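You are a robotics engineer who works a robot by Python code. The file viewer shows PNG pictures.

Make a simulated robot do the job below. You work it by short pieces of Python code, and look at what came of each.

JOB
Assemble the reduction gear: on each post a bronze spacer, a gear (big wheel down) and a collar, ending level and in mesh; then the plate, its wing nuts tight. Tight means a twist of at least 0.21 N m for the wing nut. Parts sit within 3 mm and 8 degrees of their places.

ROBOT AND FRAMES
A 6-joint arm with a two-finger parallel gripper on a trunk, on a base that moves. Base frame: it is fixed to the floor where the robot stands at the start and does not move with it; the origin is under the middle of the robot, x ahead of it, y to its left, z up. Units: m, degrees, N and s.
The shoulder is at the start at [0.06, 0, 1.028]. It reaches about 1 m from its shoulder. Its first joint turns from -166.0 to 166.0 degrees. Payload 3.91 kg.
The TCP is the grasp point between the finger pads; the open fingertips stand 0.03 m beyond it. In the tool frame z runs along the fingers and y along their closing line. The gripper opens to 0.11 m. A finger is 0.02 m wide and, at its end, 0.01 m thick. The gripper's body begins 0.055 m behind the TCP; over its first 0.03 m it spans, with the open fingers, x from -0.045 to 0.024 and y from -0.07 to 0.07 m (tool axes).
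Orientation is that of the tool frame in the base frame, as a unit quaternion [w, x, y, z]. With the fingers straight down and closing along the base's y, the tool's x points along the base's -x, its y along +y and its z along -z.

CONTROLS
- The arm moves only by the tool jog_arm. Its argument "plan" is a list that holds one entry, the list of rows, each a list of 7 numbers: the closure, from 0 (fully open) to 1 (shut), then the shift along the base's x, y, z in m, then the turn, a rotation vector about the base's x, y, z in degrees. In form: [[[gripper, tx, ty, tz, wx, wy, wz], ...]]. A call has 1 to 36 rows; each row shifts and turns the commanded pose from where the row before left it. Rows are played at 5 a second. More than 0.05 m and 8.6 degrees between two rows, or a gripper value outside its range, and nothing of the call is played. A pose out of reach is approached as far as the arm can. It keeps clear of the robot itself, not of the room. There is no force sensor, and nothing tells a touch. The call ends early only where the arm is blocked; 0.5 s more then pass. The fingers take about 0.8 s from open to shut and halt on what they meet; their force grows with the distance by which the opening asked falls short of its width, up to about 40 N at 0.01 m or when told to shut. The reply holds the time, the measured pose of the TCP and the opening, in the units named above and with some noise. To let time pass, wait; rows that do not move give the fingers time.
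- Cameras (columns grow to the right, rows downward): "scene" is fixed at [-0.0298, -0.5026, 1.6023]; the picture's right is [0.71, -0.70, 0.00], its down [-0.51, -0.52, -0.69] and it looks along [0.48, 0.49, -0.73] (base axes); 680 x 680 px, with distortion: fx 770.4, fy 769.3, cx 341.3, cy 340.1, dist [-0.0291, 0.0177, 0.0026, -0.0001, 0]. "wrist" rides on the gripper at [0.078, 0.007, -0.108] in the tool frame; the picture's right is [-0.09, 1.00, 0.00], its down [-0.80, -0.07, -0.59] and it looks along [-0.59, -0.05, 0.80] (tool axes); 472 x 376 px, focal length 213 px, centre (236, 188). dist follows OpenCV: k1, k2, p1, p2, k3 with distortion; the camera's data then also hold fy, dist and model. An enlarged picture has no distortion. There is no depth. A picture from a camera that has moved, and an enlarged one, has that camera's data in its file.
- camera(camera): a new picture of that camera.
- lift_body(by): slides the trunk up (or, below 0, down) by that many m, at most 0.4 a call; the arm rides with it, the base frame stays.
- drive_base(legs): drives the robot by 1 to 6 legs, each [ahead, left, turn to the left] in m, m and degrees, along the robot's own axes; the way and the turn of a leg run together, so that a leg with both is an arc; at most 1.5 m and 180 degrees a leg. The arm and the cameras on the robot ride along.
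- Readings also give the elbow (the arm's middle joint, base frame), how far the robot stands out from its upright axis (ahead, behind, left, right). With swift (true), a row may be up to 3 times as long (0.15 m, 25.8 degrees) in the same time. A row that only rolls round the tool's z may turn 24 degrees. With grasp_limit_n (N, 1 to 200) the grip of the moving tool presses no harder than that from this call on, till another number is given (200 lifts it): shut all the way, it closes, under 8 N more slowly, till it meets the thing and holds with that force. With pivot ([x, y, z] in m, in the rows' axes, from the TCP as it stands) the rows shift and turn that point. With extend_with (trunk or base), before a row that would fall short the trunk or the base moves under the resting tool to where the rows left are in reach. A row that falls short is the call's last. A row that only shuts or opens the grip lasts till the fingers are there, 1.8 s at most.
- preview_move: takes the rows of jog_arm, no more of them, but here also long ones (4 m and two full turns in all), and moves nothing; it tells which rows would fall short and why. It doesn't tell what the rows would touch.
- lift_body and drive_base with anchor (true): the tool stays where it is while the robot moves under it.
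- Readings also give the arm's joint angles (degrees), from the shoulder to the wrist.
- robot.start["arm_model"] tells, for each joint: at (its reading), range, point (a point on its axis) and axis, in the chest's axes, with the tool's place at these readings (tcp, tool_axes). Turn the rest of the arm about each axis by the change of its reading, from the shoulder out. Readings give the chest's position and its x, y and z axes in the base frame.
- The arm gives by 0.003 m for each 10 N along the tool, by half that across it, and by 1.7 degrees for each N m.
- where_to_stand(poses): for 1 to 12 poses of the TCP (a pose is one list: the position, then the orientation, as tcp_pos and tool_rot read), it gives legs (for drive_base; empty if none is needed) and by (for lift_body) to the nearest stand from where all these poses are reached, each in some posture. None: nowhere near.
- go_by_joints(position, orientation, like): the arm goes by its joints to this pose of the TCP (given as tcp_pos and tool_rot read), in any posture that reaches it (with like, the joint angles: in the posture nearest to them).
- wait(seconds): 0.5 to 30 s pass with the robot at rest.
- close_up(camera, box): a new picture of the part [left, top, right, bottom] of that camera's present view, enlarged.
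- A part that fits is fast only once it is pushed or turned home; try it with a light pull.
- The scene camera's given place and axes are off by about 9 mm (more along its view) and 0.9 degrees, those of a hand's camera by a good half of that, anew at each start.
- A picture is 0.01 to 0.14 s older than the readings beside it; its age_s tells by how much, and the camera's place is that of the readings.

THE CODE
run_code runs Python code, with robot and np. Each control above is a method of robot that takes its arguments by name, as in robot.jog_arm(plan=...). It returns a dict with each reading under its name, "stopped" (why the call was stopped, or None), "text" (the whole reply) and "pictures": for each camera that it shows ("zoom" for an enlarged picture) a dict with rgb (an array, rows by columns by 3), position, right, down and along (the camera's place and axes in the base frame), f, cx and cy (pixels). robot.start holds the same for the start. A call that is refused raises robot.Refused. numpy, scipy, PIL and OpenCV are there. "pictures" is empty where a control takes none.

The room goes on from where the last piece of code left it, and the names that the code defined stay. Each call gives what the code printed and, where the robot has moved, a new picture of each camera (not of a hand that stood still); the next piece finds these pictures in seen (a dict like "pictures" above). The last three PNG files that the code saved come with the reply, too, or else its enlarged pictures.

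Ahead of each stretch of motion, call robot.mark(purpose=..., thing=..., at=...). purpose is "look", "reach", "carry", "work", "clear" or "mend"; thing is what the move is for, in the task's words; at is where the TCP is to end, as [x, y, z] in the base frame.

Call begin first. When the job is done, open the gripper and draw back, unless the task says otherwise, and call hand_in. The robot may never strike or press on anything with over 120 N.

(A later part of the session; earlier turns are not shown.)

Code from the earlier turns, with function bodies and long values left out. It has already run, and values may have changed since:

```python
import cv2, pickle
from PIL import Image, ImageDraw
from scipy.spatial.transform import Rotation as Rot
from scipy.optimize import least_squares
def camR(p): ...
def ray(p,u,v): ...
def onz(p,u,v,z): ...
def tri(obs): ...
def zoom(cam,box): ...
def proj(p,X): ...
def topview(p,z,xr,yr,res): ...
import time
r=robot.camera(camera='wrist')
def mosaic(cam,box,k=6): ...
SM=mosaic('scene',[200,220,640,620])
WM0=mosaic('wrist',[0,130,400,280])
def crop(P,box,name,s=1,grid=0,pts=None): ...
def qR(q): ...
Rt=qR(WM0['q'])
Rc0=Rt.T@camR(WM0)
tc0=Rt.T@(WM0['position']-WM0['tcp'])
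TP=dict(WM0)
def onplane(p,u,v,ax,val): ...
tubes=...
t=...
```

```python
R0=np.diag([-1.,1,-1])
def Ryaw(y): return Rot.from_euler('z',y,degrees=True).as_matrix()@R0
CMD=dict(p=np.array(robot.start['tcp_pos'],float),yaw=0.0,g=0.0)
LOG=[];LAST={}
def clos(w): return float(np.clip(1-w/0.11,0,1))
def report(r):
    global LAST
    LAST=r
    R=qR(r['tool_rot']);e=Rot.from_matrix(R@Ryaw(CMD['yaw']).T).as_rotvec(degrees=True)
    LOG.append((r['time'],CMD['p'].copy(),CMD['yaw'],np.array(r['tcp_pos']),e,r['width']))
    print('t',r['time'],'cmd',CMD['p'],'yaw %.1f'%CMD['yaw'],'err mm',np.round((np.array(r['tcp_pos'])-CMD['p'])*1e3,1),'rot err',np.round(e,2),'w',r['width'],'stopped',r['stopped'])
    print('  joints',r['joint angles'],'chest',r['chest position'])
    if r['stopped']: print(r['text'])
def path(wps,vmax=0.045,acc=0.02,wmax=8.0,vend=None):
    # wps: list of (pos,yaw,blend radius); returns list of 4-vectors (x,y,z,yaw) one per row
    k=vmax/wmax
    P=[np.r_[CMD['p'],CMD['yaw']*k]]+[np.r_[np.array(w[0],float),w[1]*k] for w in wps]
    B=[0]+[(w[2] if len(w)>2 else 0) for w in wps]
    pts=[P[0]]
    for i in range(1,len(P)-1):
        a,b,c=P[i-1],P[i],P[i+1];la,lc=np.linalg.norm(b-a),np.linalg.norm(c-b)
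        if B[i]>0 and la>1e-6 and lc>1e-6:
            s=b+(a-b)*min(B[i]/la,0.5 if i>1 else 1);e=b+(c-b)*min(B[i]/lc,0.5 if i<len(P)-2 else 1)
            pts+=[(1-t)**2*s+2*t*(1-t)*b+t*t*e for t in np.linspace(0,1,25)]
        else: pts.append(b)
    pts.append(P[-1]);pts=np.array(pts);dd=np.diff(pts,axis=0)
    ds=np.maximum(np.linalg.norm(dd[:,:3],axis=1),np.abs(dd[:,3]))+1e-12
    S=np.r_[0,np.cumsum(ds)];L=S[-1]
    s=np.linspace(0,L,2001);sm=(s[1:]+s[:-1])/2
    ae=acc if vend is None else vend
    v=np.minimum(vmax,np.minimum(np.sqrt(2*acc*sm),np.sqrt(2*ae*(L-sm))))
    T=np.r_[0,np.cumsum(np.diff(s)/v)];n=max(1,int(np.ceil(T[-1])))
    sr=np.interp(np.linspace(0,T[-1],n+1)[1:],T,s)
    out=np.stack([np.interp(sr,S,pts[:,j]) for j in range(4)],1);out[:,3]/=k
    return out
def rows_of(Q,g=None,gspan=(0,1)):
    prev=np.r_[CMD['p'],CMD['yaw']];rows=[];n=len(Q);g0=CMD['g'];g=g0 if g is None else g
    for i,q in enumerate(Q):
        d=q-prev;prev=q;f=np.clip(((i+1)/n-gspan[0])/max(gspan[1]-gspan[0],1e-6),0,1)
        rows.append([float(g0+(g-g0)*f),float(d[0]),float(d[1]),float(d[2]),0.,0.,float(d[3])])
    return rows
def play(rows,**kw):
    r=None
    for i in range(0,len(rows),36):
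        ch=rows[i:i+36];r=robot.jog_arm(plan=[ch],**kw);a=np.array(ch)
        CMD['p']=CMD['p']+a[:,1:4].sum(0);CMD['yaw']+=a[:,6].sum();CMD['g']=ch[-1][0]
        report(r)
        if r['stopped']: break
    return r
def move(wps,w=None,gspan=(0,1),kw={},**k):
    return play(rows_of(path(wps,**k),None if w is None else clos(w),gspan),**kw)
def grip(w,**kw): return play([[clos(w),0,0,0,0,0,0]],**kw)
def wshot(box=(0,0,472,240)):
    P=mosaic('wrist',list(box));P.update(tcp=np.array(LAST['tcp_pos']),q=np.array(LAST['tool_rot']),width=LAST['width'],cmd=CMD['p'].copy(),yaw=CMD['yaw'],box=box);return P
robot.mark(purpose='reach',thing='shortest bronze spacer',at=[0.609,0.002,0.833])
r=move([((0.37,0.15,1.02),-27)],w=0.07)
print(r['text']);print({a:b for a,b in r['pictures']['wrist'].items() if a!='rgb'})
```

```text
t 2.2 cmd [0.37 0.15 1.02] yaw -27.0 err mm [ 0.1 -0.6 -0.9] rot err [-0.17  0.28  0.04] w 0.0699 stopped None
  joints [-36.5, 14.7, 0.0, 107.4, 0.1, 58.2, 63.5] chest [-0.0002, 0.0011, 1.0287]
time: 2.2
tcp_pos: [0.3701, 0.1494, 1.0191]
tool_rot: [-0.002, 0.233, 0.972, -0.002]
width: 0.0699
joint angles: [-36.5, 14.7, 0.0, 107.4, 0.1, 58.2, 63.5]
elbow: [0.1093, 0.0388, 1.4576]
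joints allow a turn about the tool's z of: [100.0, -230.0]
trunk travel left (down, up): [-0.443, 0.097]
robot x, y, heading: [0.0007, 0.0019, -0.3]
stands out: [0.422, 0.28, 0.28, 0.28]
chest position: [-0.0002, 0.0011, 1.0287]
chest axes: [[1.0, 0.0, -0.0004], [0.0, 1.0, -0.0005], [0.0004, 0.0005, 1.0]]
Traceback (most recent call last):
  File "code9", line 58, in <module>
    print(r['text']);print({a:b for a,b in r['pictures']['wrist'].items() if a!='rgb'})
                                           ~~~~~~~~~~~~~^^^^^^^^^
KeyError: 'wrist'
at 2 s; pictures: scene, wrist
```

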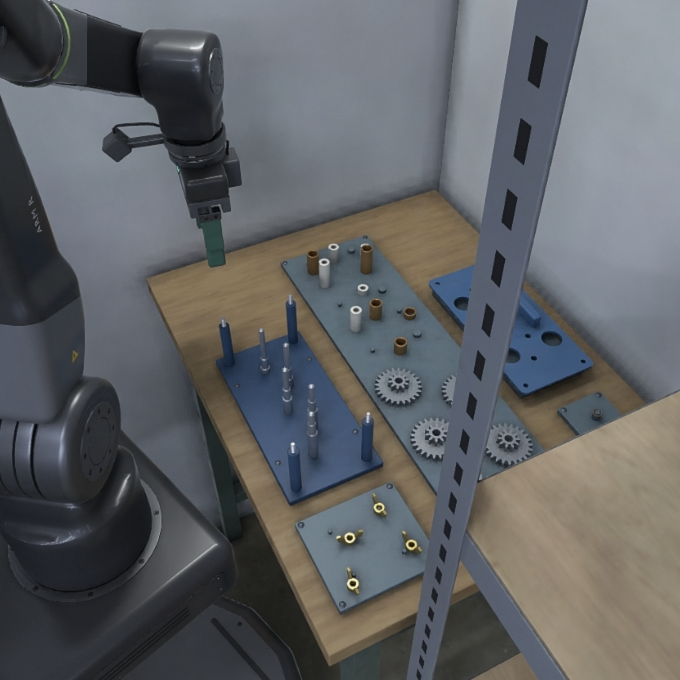

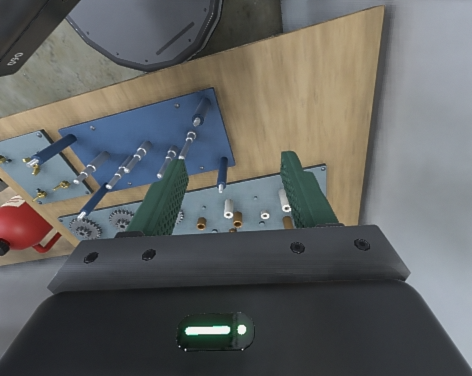

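```python
WM1=wshot((0,60,350,250))
print(WM1['position'],WM1['spread'],WM1['right'],WM1['down'],WM1['along'])
Rt=qR(WM1['q']);print((Rt.T@camR(WM1)).T,Rt.T@(WM1['position']-WM1['tcp']))
Rt=Ryaw(-27);print((Rt.T@camR(WM1)).T,Rt.T@(WM1['position']-WM1['cmd']))
crop(WM1,[0,100,1100,1140],'a.png',grid=100)
crop(WM1,[900,100,2100,1140],'b.png',grid=100)
SF1=mosaic('scene',[160,170,270,280]);crop(SF1,[0,0,660,660],'c.png',grid=100)
```

```text
[0.3059 0.1912 1.1281] [0. 0. 0.] [ 0.5311  0.8473 -0.0047] [ 0.6839 -0.4254  0.5928] [ 0.5002 -0.3181 -0.8053]
[[-0.0892  0.996  -0.0004]
 [-0.8007 -0.072  -0.5948]
 [-0.5924 -0.0529  0.8038]] [ 0.0765  0.0076 -0.1088]
[[-0.0885  0.9961  0.0047]
 [-0.8025 -0.0686 -0.5928]
 [-0.5901 -0.0563  0.8053]] [ 0.0758  0.0076 -0.1081]
at 2 s; pictures: a.png, b.png, c.png
```

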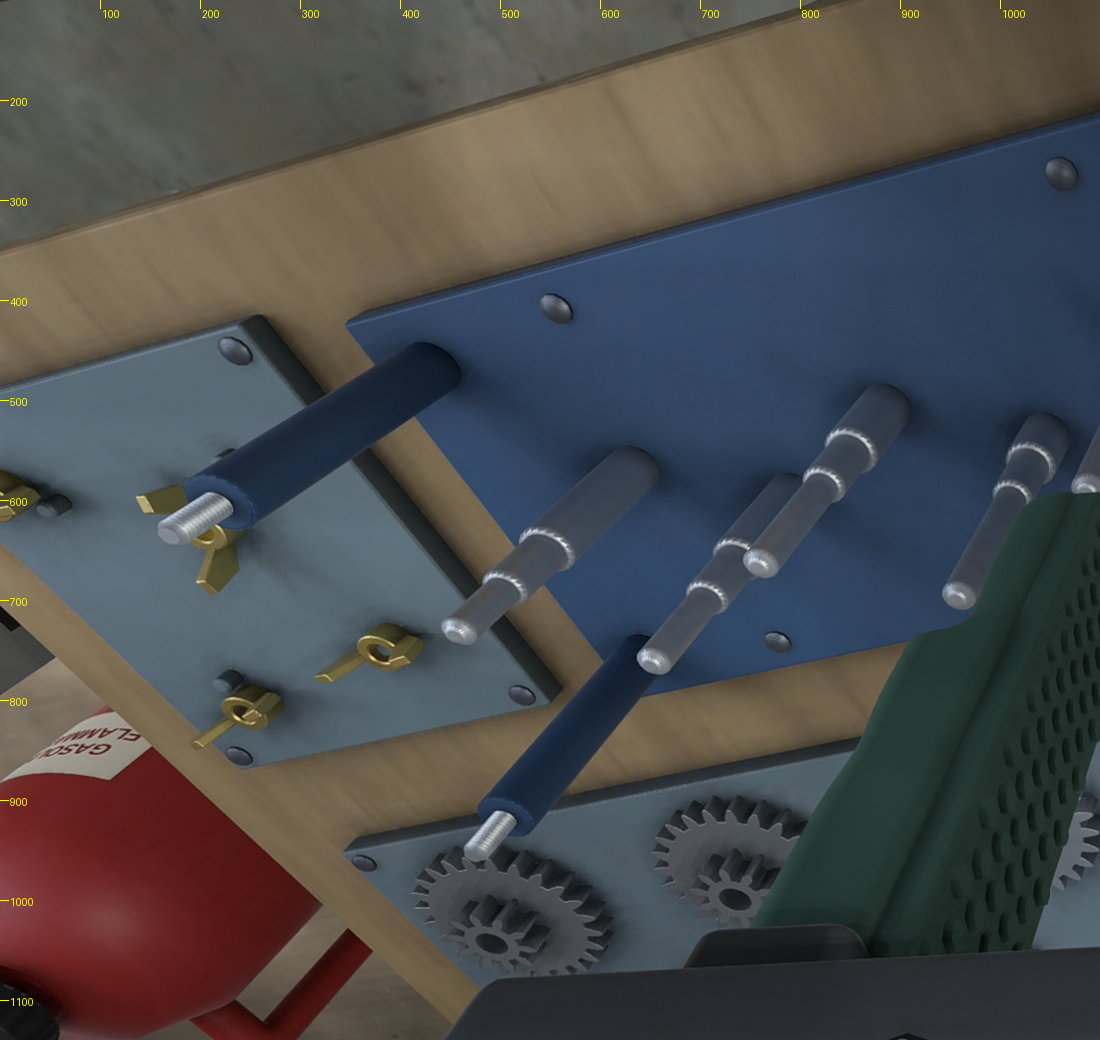

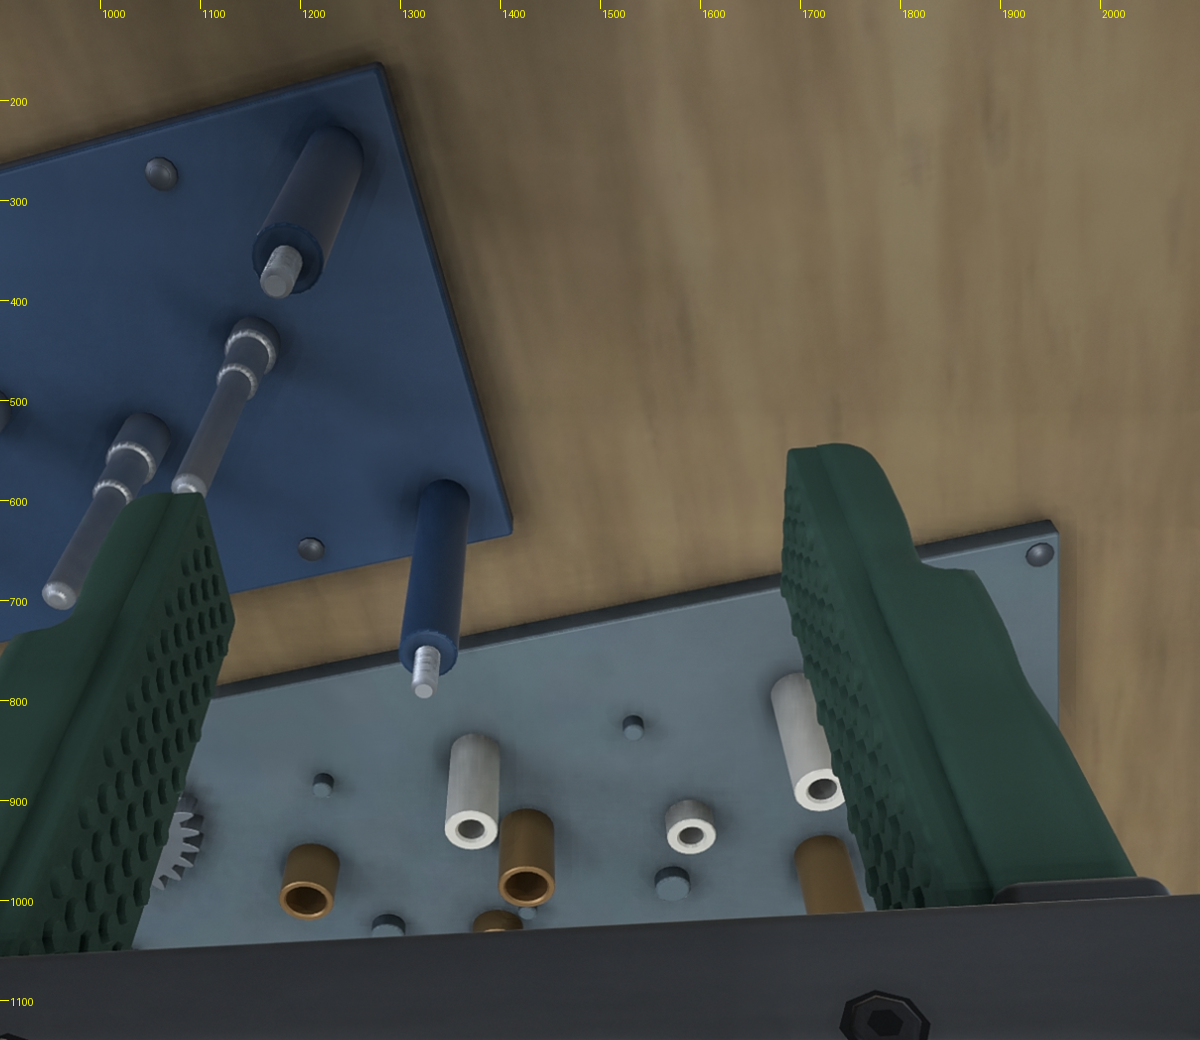

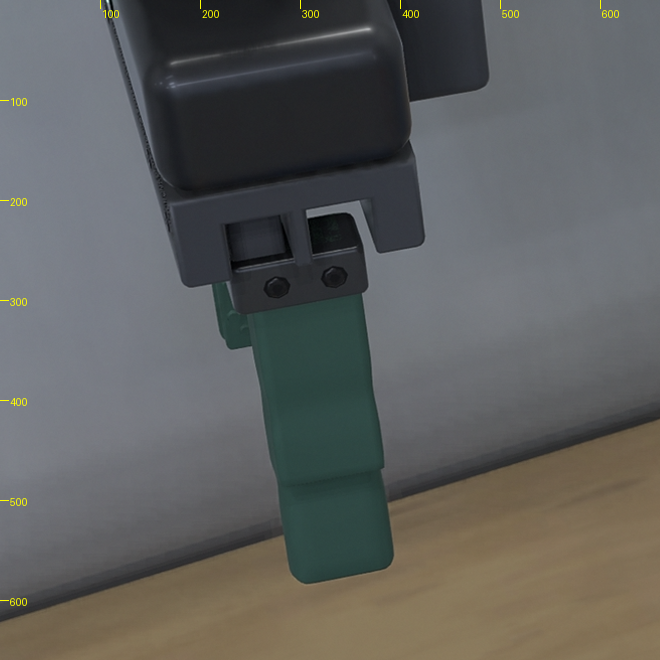

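```python
r=move([((0.609,0.002,0.905),-55)],w=0.032)
WM2=wshot((0,0,472,240))
crop(WM2,[0,0,1416,1440],'a.png',s=0.8,grid=100)
crop(WM2,[1300,0,2832,1440],'b.png',s=0.8,grid=100)
```

```text
t 5.1 cmd [0.609 0.002 0.905] yaw -55.0 err mm [ 0.  -0.8 -1.6] rot err [ 0.05  0.1  -0.03] w 0.032 stopped None
  joints [-6.9, 46.9, 0.0, 78.6, 0.0, 54.4, 61.9] chest [0.0014, -0.001, 1.029]
at 5 s; pictures: scene, wrist, a.png, b.png
```

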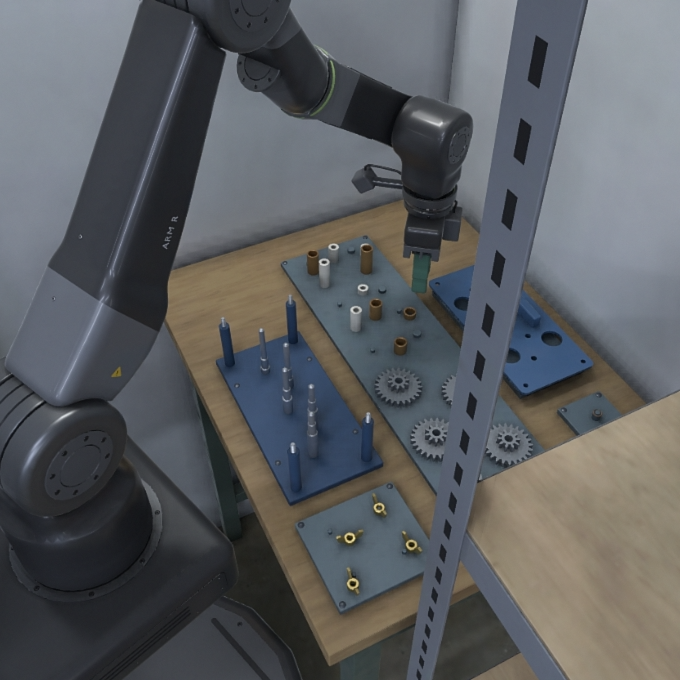

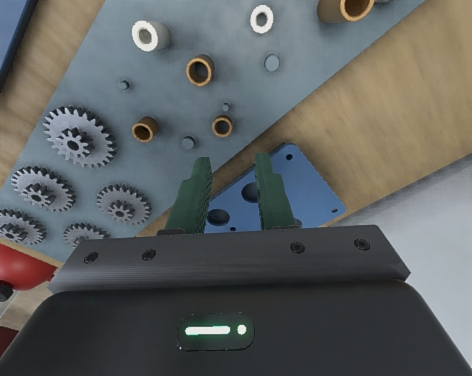

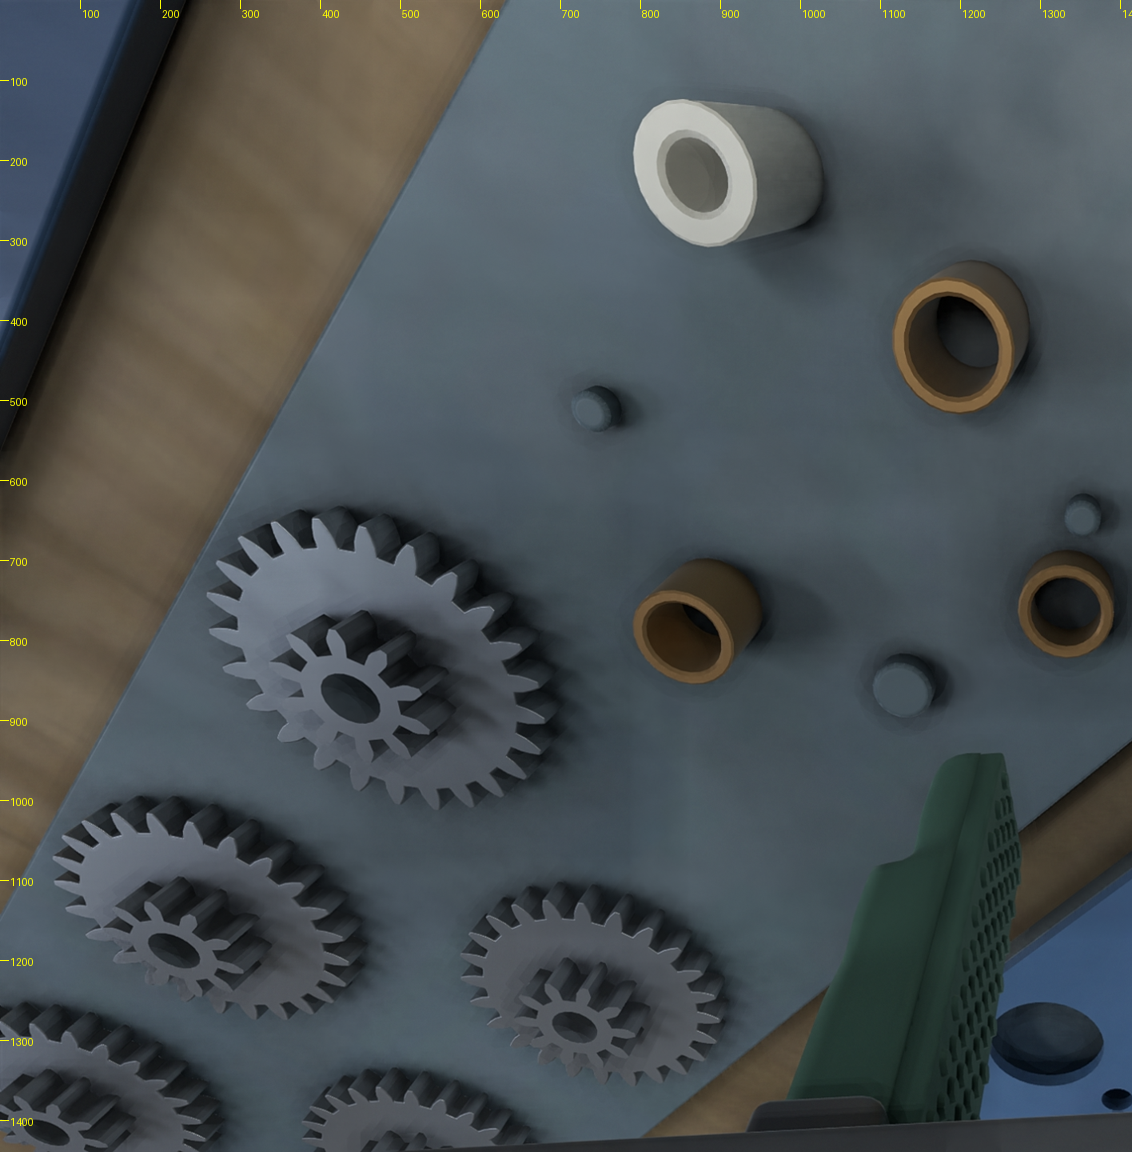

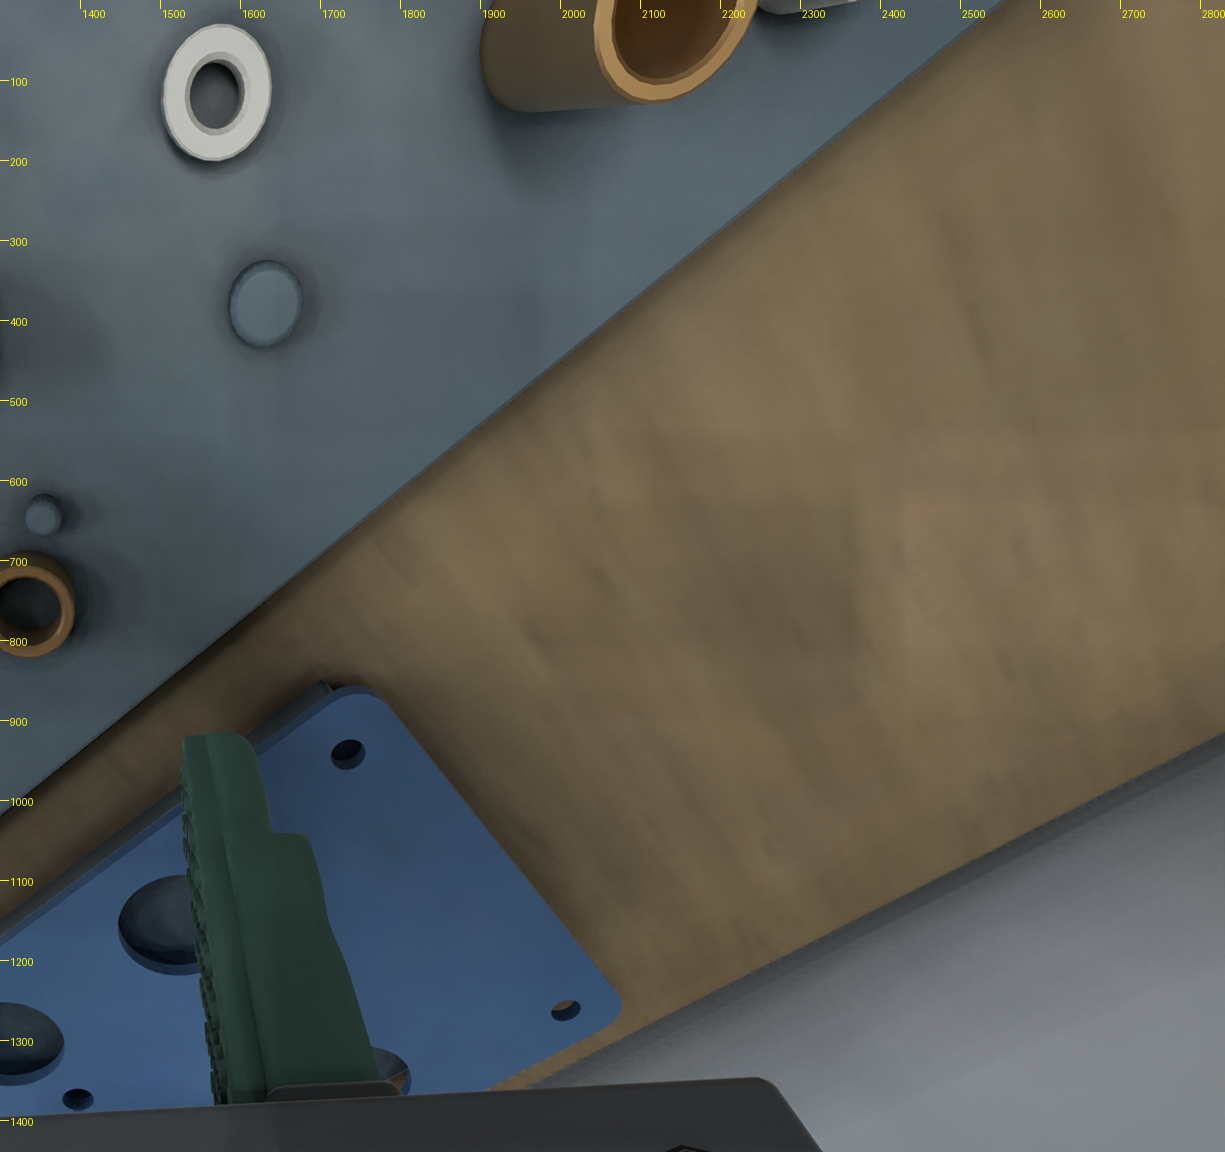

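```python
from scipy.ndimage import map_coordinates,gaussian_filter
def gray(P):
    if 'g' not in P: P['g']=gaussian_filter(P['rgb'].astype(np.float32),(1.0,1.0,0))
    return P['g']
def circ(X,r,n=72,a0=0,a1=360):
    a=np.radians(np.linspace(a0,a1,n,endpoint=False));return np.array(X)+np.stack([r*np.cos(a),r*np.sin(a),0*a],1)
def fitcirc(P,uv,z,r,pol=0,win=5,freeR=True,arc=(0,360),iters=4):
    # pol=+1: brighter outside, -1: brighter inside, 0 any
    G=gray(P);X=onz(P,*uv,z);x=np.array([X[0],X[1],r])
    for it in range(iters):
        pts=proj(P,circ([x[0],x[1],z],x[2],72,*arc));p2=proj(P,circ([x[0],x[1],z],x[2],72,arc[0]+1,arc[1]+1));c=proj(P,[x[0],x[1],z])[0]
        tg=p2-pts;nn=np.stack([tg[:,1],-tg[:,0]],1);nn/=np.linalg.norm(nn,axis=1)[:,None];nn*=np.sign(((pts-c)*nn).sum(1))[:,None]
        w_=win if it<2 else max(2.5,win/2)
        s=np.arange(-w_,w_+.01,.25);S=pts[:,None]+s[None,:,None]*nn[:,None]
        I=np.stack([map_coordinates(G[...,k],[S[...,1],S[...,0]],order=1,mode='nearest') for k in range(3)],-1)
        D=np.gradient(I,axis=1);E=np.linalg.norm(D,axis=2) if pol==0 else pol*D.sum(2)
        E=gaussian_filter(E,(0,2));j=E.argmax(1);e=E.max(1);ok=(j>0)&(j<len(s)-1)&(e>0.15*np.percentile(e,75))
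        tp=pts+s[j][:,None]*nn
        def f(y):
            q=proj(P,circ([y[0],y[1],z],y[2] if freeR else r,72,*arc));return np.r_[((q-tp)*nn).sum(1)[ok],(y[2]-r)*300]
        o=least_squares(f,x,loss='soft_l1',f_scale=0.5,x_scale=1e-3);x=o.x
    return proj(P,[x[0],x[1],z])[0],x[2],np.median(np.abs(o.fun)),np.array([x[0],x[1],z])
def sheet(items,name,half=45,s=2,ncol=6):
    n=len(items);W=int(2*half*s);im=Image.new('RGB',(ncol*W,((n+ncol-1)//ncol)*W))
    for i,(P,uv,lab,pts) in enumerate(items):
        l,t=int(uv[0]-half),int(uv[1]-half)
        c=crop(P,[l,t,l+2*half,t+2*half],None,s=s);d=ImageDraw.Draw(c)
        if pts is not None:
            for u,v in pts: d.point(((u-l+.5)*s,(v-t+.5)*s),fill=(255,0,0))
        x,y=(uv[0]-l+.5)*s,(uv[1]-t+.5)*s;d.line([(x-3,y),(x+3,y)],fill=(0,255,0));d.line([(x,y-3),(x,y+3)],fill=(0,255,0));d.text((2,2),lab,fill=(255,255,0))
        im.paste(c,((i%ncol)*W,(i//ncol)*W))
    im.save(name)
VIEWS=dict(S=SM,W0=WM0,W1=WM1,W2=WM2)
WM0['cmd']=WM0['tcp'].copy();WM0['yaw']=0.0
HT=dict(s1=9,s2=18,s3=27,s4=36,s5=45,c1=45,c2=36,c3=27,c4=18,c5=9)
def spec(n):
    if n in HT: return (0.8+HT[n]/1e3,0.0068,1) if n[0]=='s' else (0.8+HT[n]/1e3,0.0044,1)
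    if n[0]=='g': return (0.818,0.0054,1)
    if n[0] in 'rtn': return (0.8005,0.0038,0)
    if n[0]=='h': return (0.815,0.0037,1)
    if n[0]=='w': return (0.81,0.0036,1)
raw={'S':dict(s1=(1259,544),s2=(1203,729),s3=(1055,495),s4=(675,199),s5=(1001,166),c5=(977,405),c3=(801,160),c2=(936,539),c1=(745,251),r1=(220,992),r2=(656,833),r3=(932,1268),r4=(467,1457),t1=(509,255),t2=(991,101),n1=(1138,1597),g1=(1192,962),g2=(1418,1275),g4=(1854,1310),h1=(1426,381),w1=(1074,1727),w2=(1269,1950),n2=(606,1838)),
'W0':dict(r4=(430,236),n2=(149,160),n1=(252,411),t4=(23,462),g5=(123,559),g2=(365,593),g4=(295,687)),
'W1':dict(r4=(556,308),r1=(1061,273),r3=(777,741),r2=(1211,648),n2=(235,450),n1=(521,795),t4=(364,963),t1=(1940,553),g5=(492,1043),g2=(735,1000),s2=(1206,999),s3=(1426,985),c2=(1371,929),c5=(1591,934),c1=(1722,889),w1=(380,750)),
'W2':dict(c2=(870,217),s3=(1192,430),s2=(856,795),s1=(1332,762),g1=(438,872),g2=(217,1188),g3=(718,1282),c5=(1568,118),h1=(1735,942),h2=(2007,1262))}
OBS={};items=[]
for v,d in raw.items():
    for n,uv in d.items():
        z,r_,pol=spec(n);c,rr,res,X=fitcirc(VIEWS[v],uv,z,r_,pol)
        OBS[(v,n)]=c;items.append((VIEWS[v],c,'%s %s %.1f'%(v,n,rr*1e3),proj(VIEWS[v],circ(X,rr))))
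        print(v,n,np.round(c,1),np.round(c-uv,1),'r %.2f res %.2f'%(rr*1e3,res))
sheet(items[:30],'a.png',half=50);sheet(items[30:],'b.png',half=50)
```

```text
S s1 [1258.8  548.9] [-0.2  4.9] r 6.91 res 0.23
S s2 [1203.4  730.8] [0.4 1.8] r 6.90 res 0.23
S s3 [1055.   497.2] [-0.   2.2] r 6.88 res 0.24
S s4 [675.4 200.3] [0.4 1.3] r 6.90 res 0.24
S s5 [1001.2  168.1] [0.2 2.1] r 6.87 res 0.24
S c5 [977.1 406.1] [0.1 1.1] r 4.05 res 0.02
S c3 [800.2 160. ] [-0.8 -0. ] r 4.04 res 0.04
S c2 [935.9 539.8] [-0.1  0.8] r 4.06 res 0.02
S c1 [744.6 252.1] [-0.4  1.1] r 4.04 res 0.11
S r1 [220.3 992.4] [0.3 0.4] r 4.10 res 0.28
S r2 [656.2 832.7] [ 0.2 -0.3] r 4.04 res 0.26
S r3 [ 932.  1268.5] [-0.   0.5] r 4.11 res 0.18
S r4 [ 466.5 1457. ] [-0.5  0. ] r 4.06 res 0.26
S t1 [509.  254.4] [ 0.  -0.6] r 4.04 res 0.49
S t2 [990.7 100.7] [-0.3 -0.3] r 4.06 res 0.49
S n1 [1138.5 1597.5] [0.5 0.5] r 4.07 res 0.25
S g1 [1191.3  962.4] [-0.7  0.4] r 5.33 res 0.00
S g2 [1418.  1275.8] [0.  0.8] r 5.34 res 0.01
S g4 [1853.3 1310.8] [-0.7  0.8] r 5.35 res 0.01
S h1 [1425.9  380.4] [-0.1 -0.6] r 3.50 res 0.01
S w1 [1074.3 1724.7] [ 0.3 -2.3] r 3.83 res 0.02
S w2 [1268.8 1947.8] [-0.2 -2.2] r 3.82 res 0.04
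S n2 [ 605.9 1836.9] [-0.1 -1.1] r 2.84 res 0.30
W0 r4 [429.3 236.2] [-0.7  0.2] r 3.88 res 0.23
W0 n2 [148.7 161.1] [-0.3  1.1] r 4.01 res 0.27
W0 n1 [251.9 411.6] [-0.1  0.6] r 4.21 res 0.47
W0 t4 [ 22.9 461. ] [-0.1 -1. ] r 4.27 res 0.50
W0 g5 [121.6 559.4] [-1.4  0.4] r 5.22 res 0.01
W0 g2 [363.6 594.7] [-1.4  1.7] r 5.21 res 0.01
W0 g4 [294.5 687.2] [-0.5  0.2] r 5.18 res 0.01
W1 r4 [555.6 310.4] [-0.4  2.4] r 4.00 res 0.64
W1 r1 [1061.1  274.9] [0.1 1.9] r 3.93 res 0.28
W1 r3 [776.9 742.8] [-0.1  1.8] r 3.90 res 0.24
W1 r2 [1210.6  650. ] [-0.4  2. ] r 3.89 res 0.25
W1 n2 [235.1 452.2] [0.1 2.2] r 3.84 res 0.47
W1 n1 [521.3 796. ] [0.3 1. ] r 3.97 res 0.52
W1 t4 [363.3 962.4] [-0.7 -0.6] r 4.42 res 0.23
W1 t1 [1935.8  557.1] [-4.2  4.1] r 3.62 res 0.63
W1 g5 [ 491.4 1043.3] [-0.6  0.3] r 5.34 res 0.00
W1 g2 [734.8 999.2] [-0.2 -0.8] r 5.38 res 0.01
W1 s2 [1205.6 1000. ] [-0.4  1. ] r 7.04 res 0.25
W1 s3 [1426.   985.9] [-0.   0.9] r 7.07 res 0.25
W1 c2 [1370.7  928.7] [-0.3 -0.3] r 4.15 res 0.03
W1 c5 [1590.9  935.1] [-0.1  1.1] r 4.15 res 0.03
W1 c1 [1722.1  888.7] [ 0.1 -0.3] r 4.17 res 0.03
W1 w1 [380.6 749.8] [ 0.6 -0.2] r 4.13 res 0.62
W2 c2 [871.2 219. ] [1.2 2. ] r 4.26 res 0.01
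W2 s3 [1192.6  434.5] [0.6 4.5] r 7.17 res 0.15
W2 s2 [855.3 797.1] [-0.7  2.1] r 7.15 res 0.19
W2 s1 [1333.  765.] [1. 3.] r 7.15 res 0.15
W2 g1 [438.3 873.2] [0.3 1.2] r 5.53 res 0.01
W2 g2 [ 217.5 1188.2] [0.5 0.2] r 5.51 res 0.00
W2 g3 [ 718.5 1284. ] [0.5 2. ] r 5.51 res 0.01
W2 c5 [1571.2  117.8] [ 3.2 -0.2] r 4.24 res 0.02
W2 h1 [1735.  943.] [-0.  1.] r 3.66 res 0.00
W2 h2 [2007.3 1262.9] [0.3 0.9] r 3.66 res 0.01
at 5 s; pictures: a.png, b.png
```

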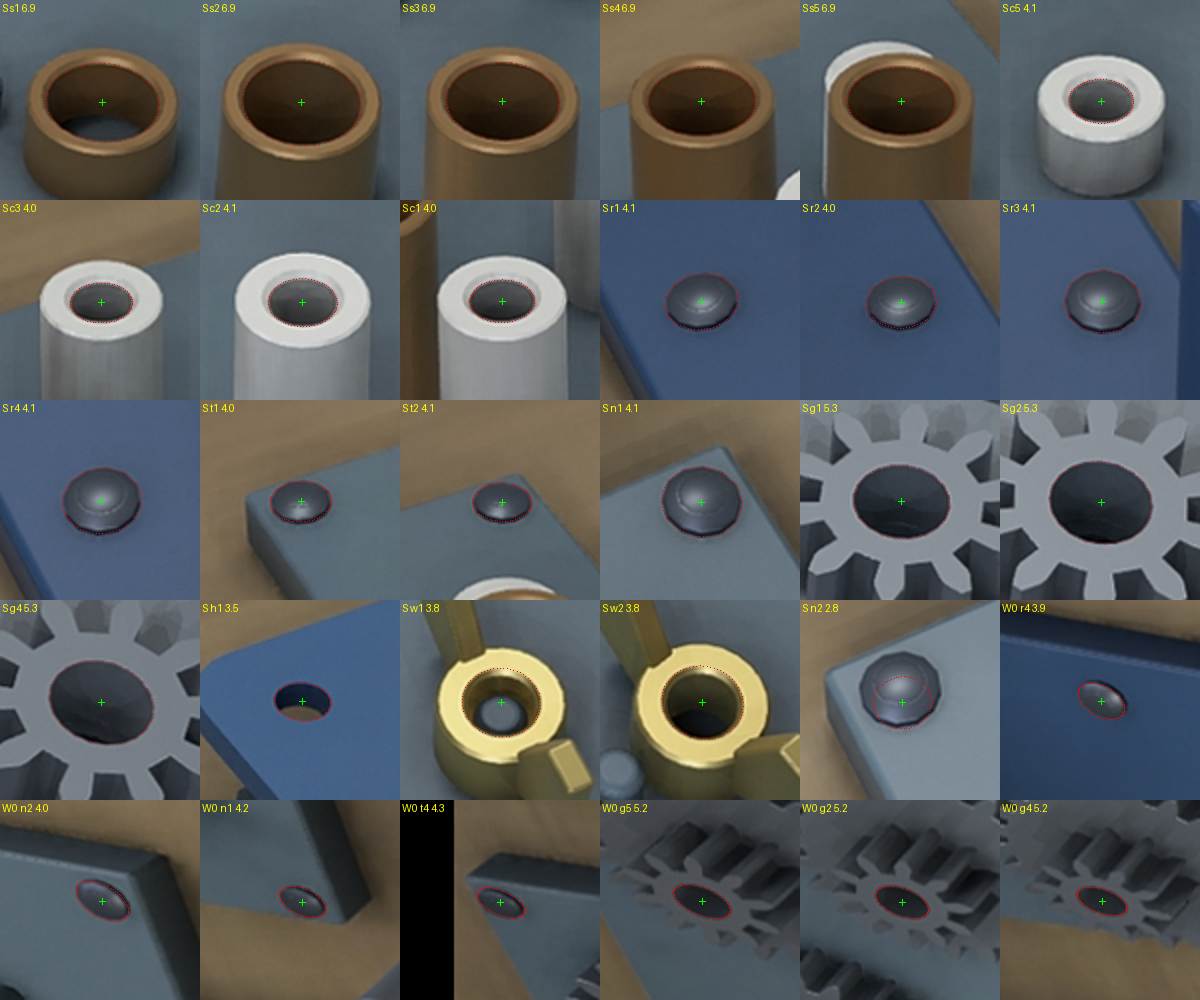

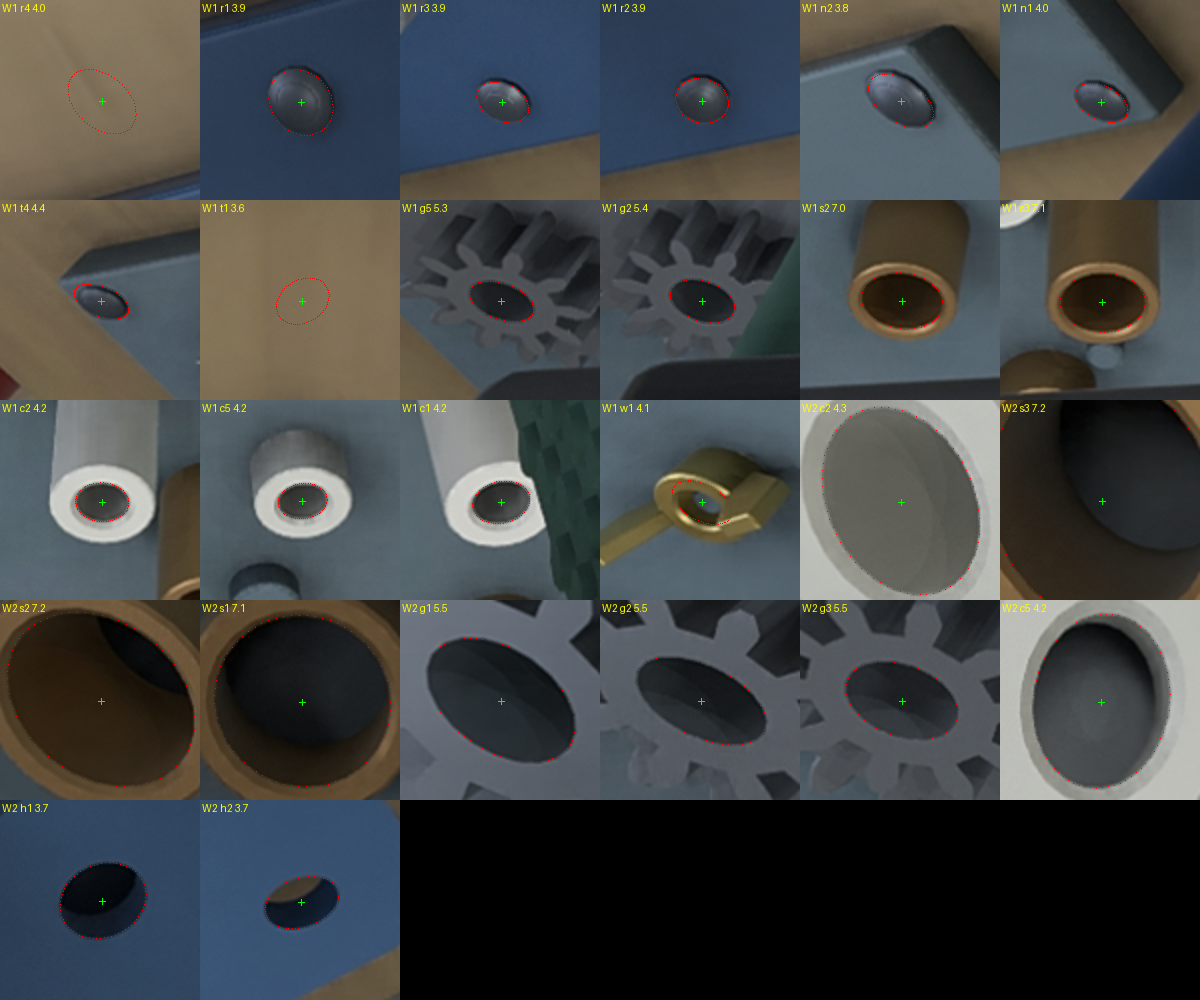

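```python
for v,n,uv in [('W1','r4',(556,408)),('W1','t1',(1940,653)),('S','n2',(604,1831))]:
    c,rr,res,X=fitcirc(VIEWS[v],uv,*spec(n));OBS[(v,n)]=c;print(v,n,c,rr,res)
del OBS[('W1','w1')]
tips={'S':dict(P1=(366,655),P2=(515,745),P3=(509,894),P4=(668,993),P5=(667,1159),A=(136,589),B=(540,454),C=(1009,1162),D=(556,1344)),
'W0':dict(P5=(288,468),P4=(424,526),P3=(532,508),D=(114,371),C=(216,580)),
'W1':dict(P5=(457,732),P4=(652,763),P3=(759,665),P2=(958,697),D=(172,634),C=(475,953),A=(1176,384),B=(1324,790))}
items=[(VIEWS[v],uv,v+' '+n+' %d,%d'%uv,None) for v,d in tips.items() for n,uv in d.items()]
sheet(items,'a.png',half=25,s=4)
fing={'W0':dict(La=(941,184),Lb=(986,305),Ra=(1858,117),Rb=(1840,251)),'W1':dict(La=(1103,593),Lb=(1134,720),Ra=(1688,550),Rb=(1682,690)),'W2':dict(La=(1254,941),Lb=(1277,1075),Ra=(1528,921))}
items=[(VIEWS[v],uv,v+' '+n+' %d,%d'%uv,None) for v,d in fing.items() for n,uv in d.items()]
sheet(items,'b.png',half=30,s=5,ncol=4)
```

```text
W1 r4 [555.3168 409.5606] 0.003867313878199333 0.278246024869941
W1 t1 [1939.4392  654.3153] 0.004200413393985703 0.2606954323785978
S n2 [ 604.6422 1830.3968] 0.004047852048124305 0.24093664394917555
at 5 s; pictures: a.png, b.png
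```

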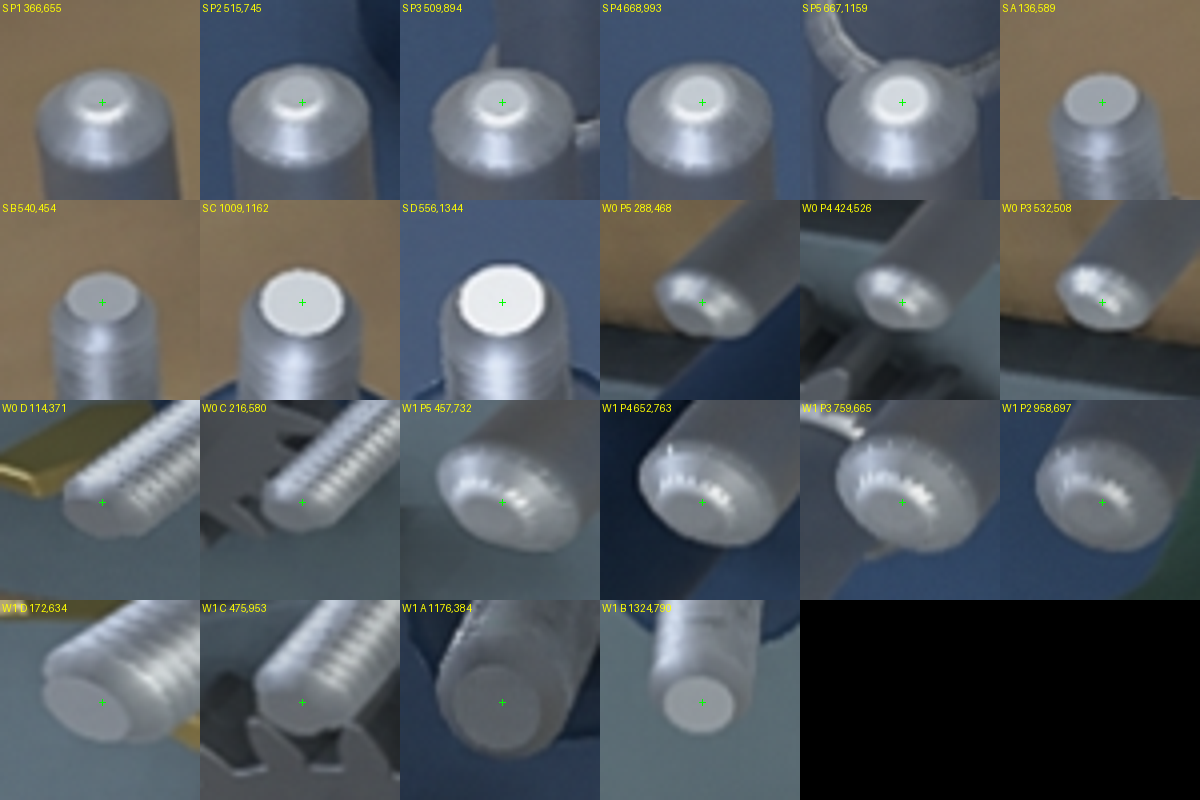

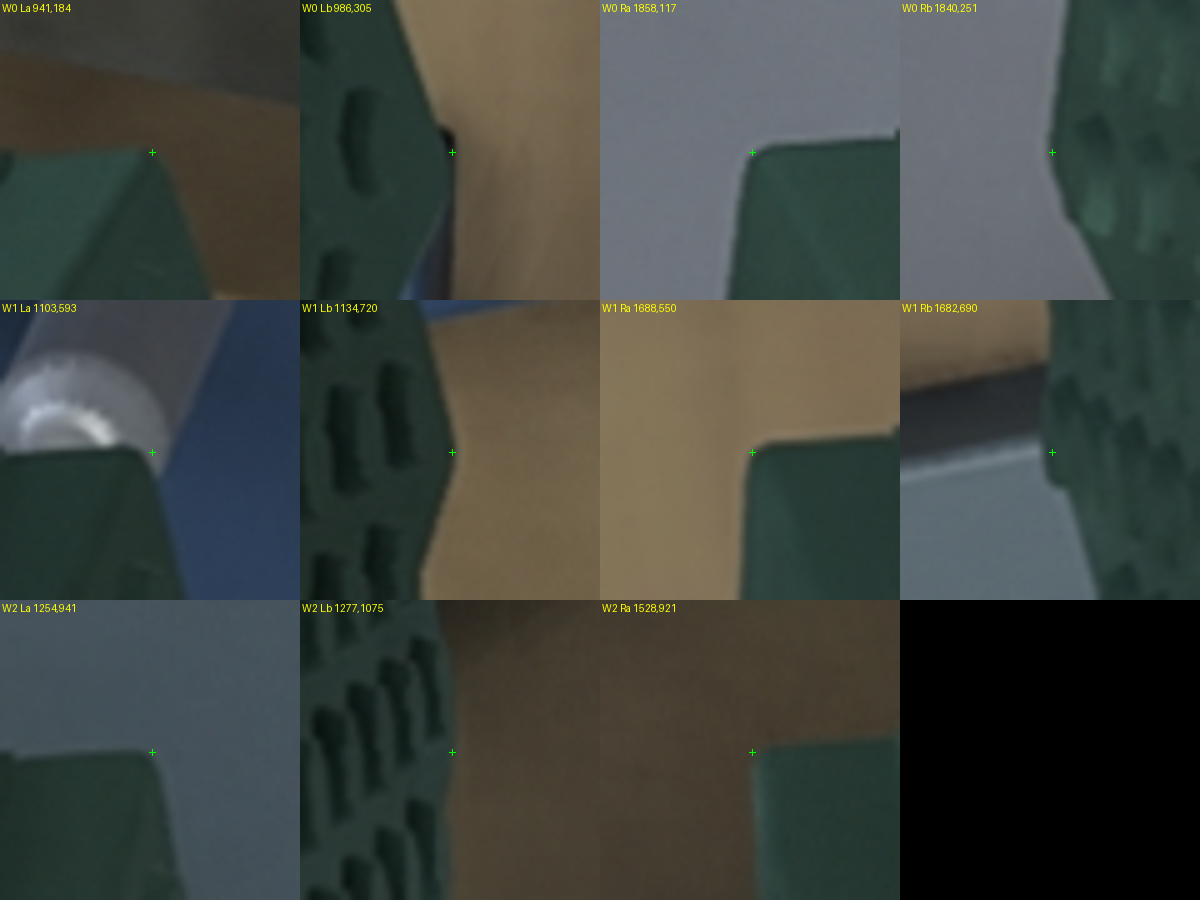

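```python
tips={'S':dict(P1=(365.7,654),P2=(514,743),P3=(509,893.3),P4=(667,992),P5=(666.3,1158.3),A=(135.7,588.3),B=(540,453),C=(1009,1162),D=(556,1343.3)),
'W0':dict(P5=(285.5,470.5),P4=(422,528),P3=(530,509.5),D=(112,374),C=(214.5,582)),
'W1':dict(P5=(453.5,735.5),P4=(647.5,766.5),P3=(755,668.5),P2=(954.5,701),D=(168.5,635.5),C=(472.5,955.5),A=(1175,385.5),B=(1323,790.5))}
for v,d in tips.items():
    for n,uv in d.items(): OBS[(v,n)]=np.array(uv,float)
FING={'W0':dict(La=(941.5,182.8),Lb=(986.5,306),Ra=(1857.8,115.8),Rb=(1839.5,252)),'W1':dict(La=(1101.5,591),Lb=(1135,722),Ra=(1687,548.5)),'W2':dict(La=(1254.5,940.3),Lb=(1277.5,1074),Ra=(1527.7,920))}
def orth(M):
    U,_,V=np.linalg.svd(M);return U@V
RcN=orth(R0.T@camR(WM0));tcN=np.array([0.078,0.007,-0.108])
for P in VIEWS.values(): P['raw']={k:np.array(P[k]) for k in ['position','right','down','along']}
def rv(x): return Rot.from_rotvec(x).as_matrix()
CAL={}
def pin(P,Rm,t,X):
    c=(np.atleast_2d(X)-t)@Rm;return np.stack([P['f']*c[:,0]/c[:,2]+P['cx'],P['f']*c[:,1]/c[:,2]+P['cy']],1)
def sig(v,n):
    if n[0] in 'gh': return 0.4
    if n[0] in 'sc': return 0.6
    if n[0] in 'rtn': return 1.2
    return 0.9
GROUP=lambda n: 'P' if n[0]=='P' else 'stud' if n in 'ABCD' else 'r' if n[0] in 'r' else 'g' if n[0]=='g' else 't' if n[0]=='t' else 'h' if n[0]=='h' else None
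PTS={}
def BA(verbose=True):
    wv=[v for v in VIEWS if v[0]=='W'];names=sorted({n for v,n in OBS if sum(1 for a,b in OBS if b==n)>=2})
    X0=np.array([PTS[n] if n in PTS else tri([(VIEWS[v],*OBS[(v,m)]) for v,m in OBS if m==n])[0] for n in names])
    idx={n:i for i,n in enumerate(names)};nv=len(wv)
    RS0=orth(camR(SM['raw']));tS0=SM['raw']['position']
    byv={v:[n for a,n in OBS if a==v and n in idx] for v in VIEWS}
    def unpack(x):
        RS=rv(x[0:3])@RS0;tS=tS0+x[3:6];Rc=rv(x[6:9])@RcN;tc=tcN+x[9:12];po={}
        for i,v in enumerate(wv):
            y=x[15+6*i:21+6*i];po[v]=(rv(y[:3])@Ryaw(VIEWS[v]['yaw']),VIEWS[v]['cmd']+y[3:])
        return RS,tS,Rc,tc,po,X0+x[15+6*nv:].reshape(-1,3)
    def f(x,det=False):
        RS,tS,Rc,tc,po,X=unpack(x);r=[x[0:3]/0.012,x[3:6]/0.008,x[6:9]/0.007,x[9:12]/0.004,x[12:15]/np.array([.0004,.0005,.0004])];D={}
        for v,P in VIEWS.items():
            if v[0]=='S': Rm,t=RS,tS
            else: Rm,t=po[v][0]@Rc,po[v][1]+po[v][0]@tc
            if byv[v]:
                e=pin(P,Rm,t,X[[idx[n] for n in byv[v]]])-np.array([OBS[(v,n)] for n in byv[v]])
                r.append((e/np.array([sig(v,n) for n in byv[v]])[:,None]).ravel());D.update({(v,n):e[i] for i,n in enumerate(byv[v])})
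        for i,v in enumerate(wv):
            P=VIEWS[v];y=x[15+6*i:21+6*i];R_,p_=po[v]
            r+=[y[:3]/np.radians(0.15),y[3:]/np.array([.0006,.0006,.0008])*(v!='W0'),(p_-P['tcp'])/0.0008,(p_+R_@tcN-P['raw']['position'])/0.0009,Rot.from_matrix(R_@RcN@orth(camR(P['raw'])).T).as_rotvec()/np.radians(0.15)]
            for n,uv in FING.get(v,{}).items():
                Y=[(0.01+x[12])*(1 if n[1]=='a' else -1),(P['width']/2+x[13])*(1 if n[0]=='R' else -1),0.03+x[14]]
                e=pin(P,Rc,tc,Y)[0]-uv;r.append(e/1.0);D[(v,n)]=e
        for g in ['P','stud','r','g','t','h']:
            z=np.array([X[idx[n],2] for n in names if GROUP(n)==g])
            if len(z)>1: r.append((z-z.mean())/0.0001)
        return D if det else np.concatenate(r)
    o=least_squares(f,np.zeros(15+6*nv+X0.size),loss='soft_l1',f_scale=1.5,x_scale=1e-3)
    RS,tS,Rc,tc,po,X=unpack(o.x);CAL.update(RS=RS,tS=tS,Rc=Rc,tc=tc,po=po)
    sd=np.sqrt(np.diag(np.linalg.inv(o.jac.T@o.jac)))
    for n in names: PTS[n]=X[idx[n]]
    for v,P in VIEWS.items():
        Rm,t=(RS,tS) if v[0]=='S' else (po[v][0]@Rc,po[v][1]+po[v][0]@tc)
        P.update(position=t,right=Rm[:,0],down=Rm[:,1],along=Rm[:,2])
    print('cost',o.cost,len(o.fun),'scene',np.degrees(o.x[:3]),o.x[3:6]*1e3,'\nhand',np.degrees(o.x[6:9]),o.x[9:12]*1e3,'sd',np.degrees(sd[6:9]),sd[9:12]*1e3,'fing',o.x[12:15]*1e3)
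    for i,v in enumerate(wv): print(v,np.round(np.degrees(o.x[15+6*i:18+6*i]),2),np.round(o.x[18+6*i:21+6*i]*1e3,2))
    print('big',{k:np.round(e,1) for k,e in f(o.x,True).items() if np.abs(e).max()>1.8})
    if verbose:
        for n in names: print(n,PTS[n],np.round(sd[15+6*nv+3*idx[n]:][:3]*1e3,2))
BA()
```

```text
cost 32.58119720291225 234 scene [ 0.2054 -0.1159  0.3681] [-7.2491 -1.479   0.8535] 
hand [ 0.4056 -0.0839 -0.2215] [ 3.9971  3.2513 -0.3185] sd [0.0821 0.1055 0.0669] [0.3352 0.2669 0.5414] fing [-0.3684  0.5815  0.0055]
W0 [ 0.01 -0.07 -0.02] [ 0.63 -1.22  0.16]
W1 [-0.09  0.28  0.1 ] [ 0.11  0.33 -0.71]
W2 [-0.01  0.04 -0.04] [ 0.27 -1.24 -1.26]
big {('W0', 'Lb'): array([-0.4,  4.8]), ('W2', 'Lb'): array([ 0.6, -2.9])}
A [0.3479 0.1136 0.8985] [0.4  0.45 0.75]
B [0.439  0.0844 0.8986] [0.42 0.48 0.75]
C [ 0.3708 -0.1285  0.8986] [0.5  0.77 0.75]
D [ 0.2796 -0.0995  0.8986] [0.53 0.74 0.75]
P2 [0.3795 0.026  0.8927] [0.41 0.53 0.75]
P3 [ 0.3507 -0.0051  0.8927] [0.43 0.57 0.75]
P4 [ 0.356  -0.0471  0.8927] [0.45 0.64 0.75]
P5 [ 0.3272 -0.0781  0.8927] [0.48 0.69 0.75]
c1 [0.5531 0.14   0.8549] [0.55 0.51 0.82]
c2 [0.5214 0.0412 0.8459] [0.44 0.54 0.79]
c5 [0.5826 0.0872 0.819 ] [0.51 0.54 0.85]
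g1 [ 0.4806 -0.0798  0.8278] [0.47 0.68 0.81]
g2 [ 0.4513 -0.1711  0.8278] [0.53 0.83 0.82]
g4 [ 0.5089 -0.2397  0.8278] [0.63 0.96 0.83]
g5 [ 0.4221 -0.2622  0.8278] [0.63 1.05 0.83]
h1 [0.6659 0.0118 0.824 ] [0.61 0.66 0.89]
n1 [ 0.3616 -0.177   0.8102] [0.6  0.85 0.87]
n2 [ 0.2496 -0.1412  0.8101] [0.64 0.8  0.86]
r1 [0.3295 0.0754 0.8111] [0.48 0.52 0.83]
r2 [0.4321 0.0426 0.8111] [0.5  0.56 0.83]
r3 [ 0.3893 -0.0905  0.8111] [0.54 0.71 0.83]
r4 [ 0.2868 -0.0578  0.8111] [0.55 0.67 0.82]
s1 [0.595  0.0034 0.8192] [0.52 0.62 0.86]
s2 [ 0.534  -0.034   0.8281] [0.47 0.63 0.82]
s3 [0.5587 0.0379 0.8371] [0.47 0.56 0.81]
t1 [0.5432 0.2206 0.8105] [0.78 0.62 1.04]
t4 [ 0.3792 -0.2899  0.8105] [0.82 1.43 1.04]
at 5 s; pictures: none, as the robot has not moved
```

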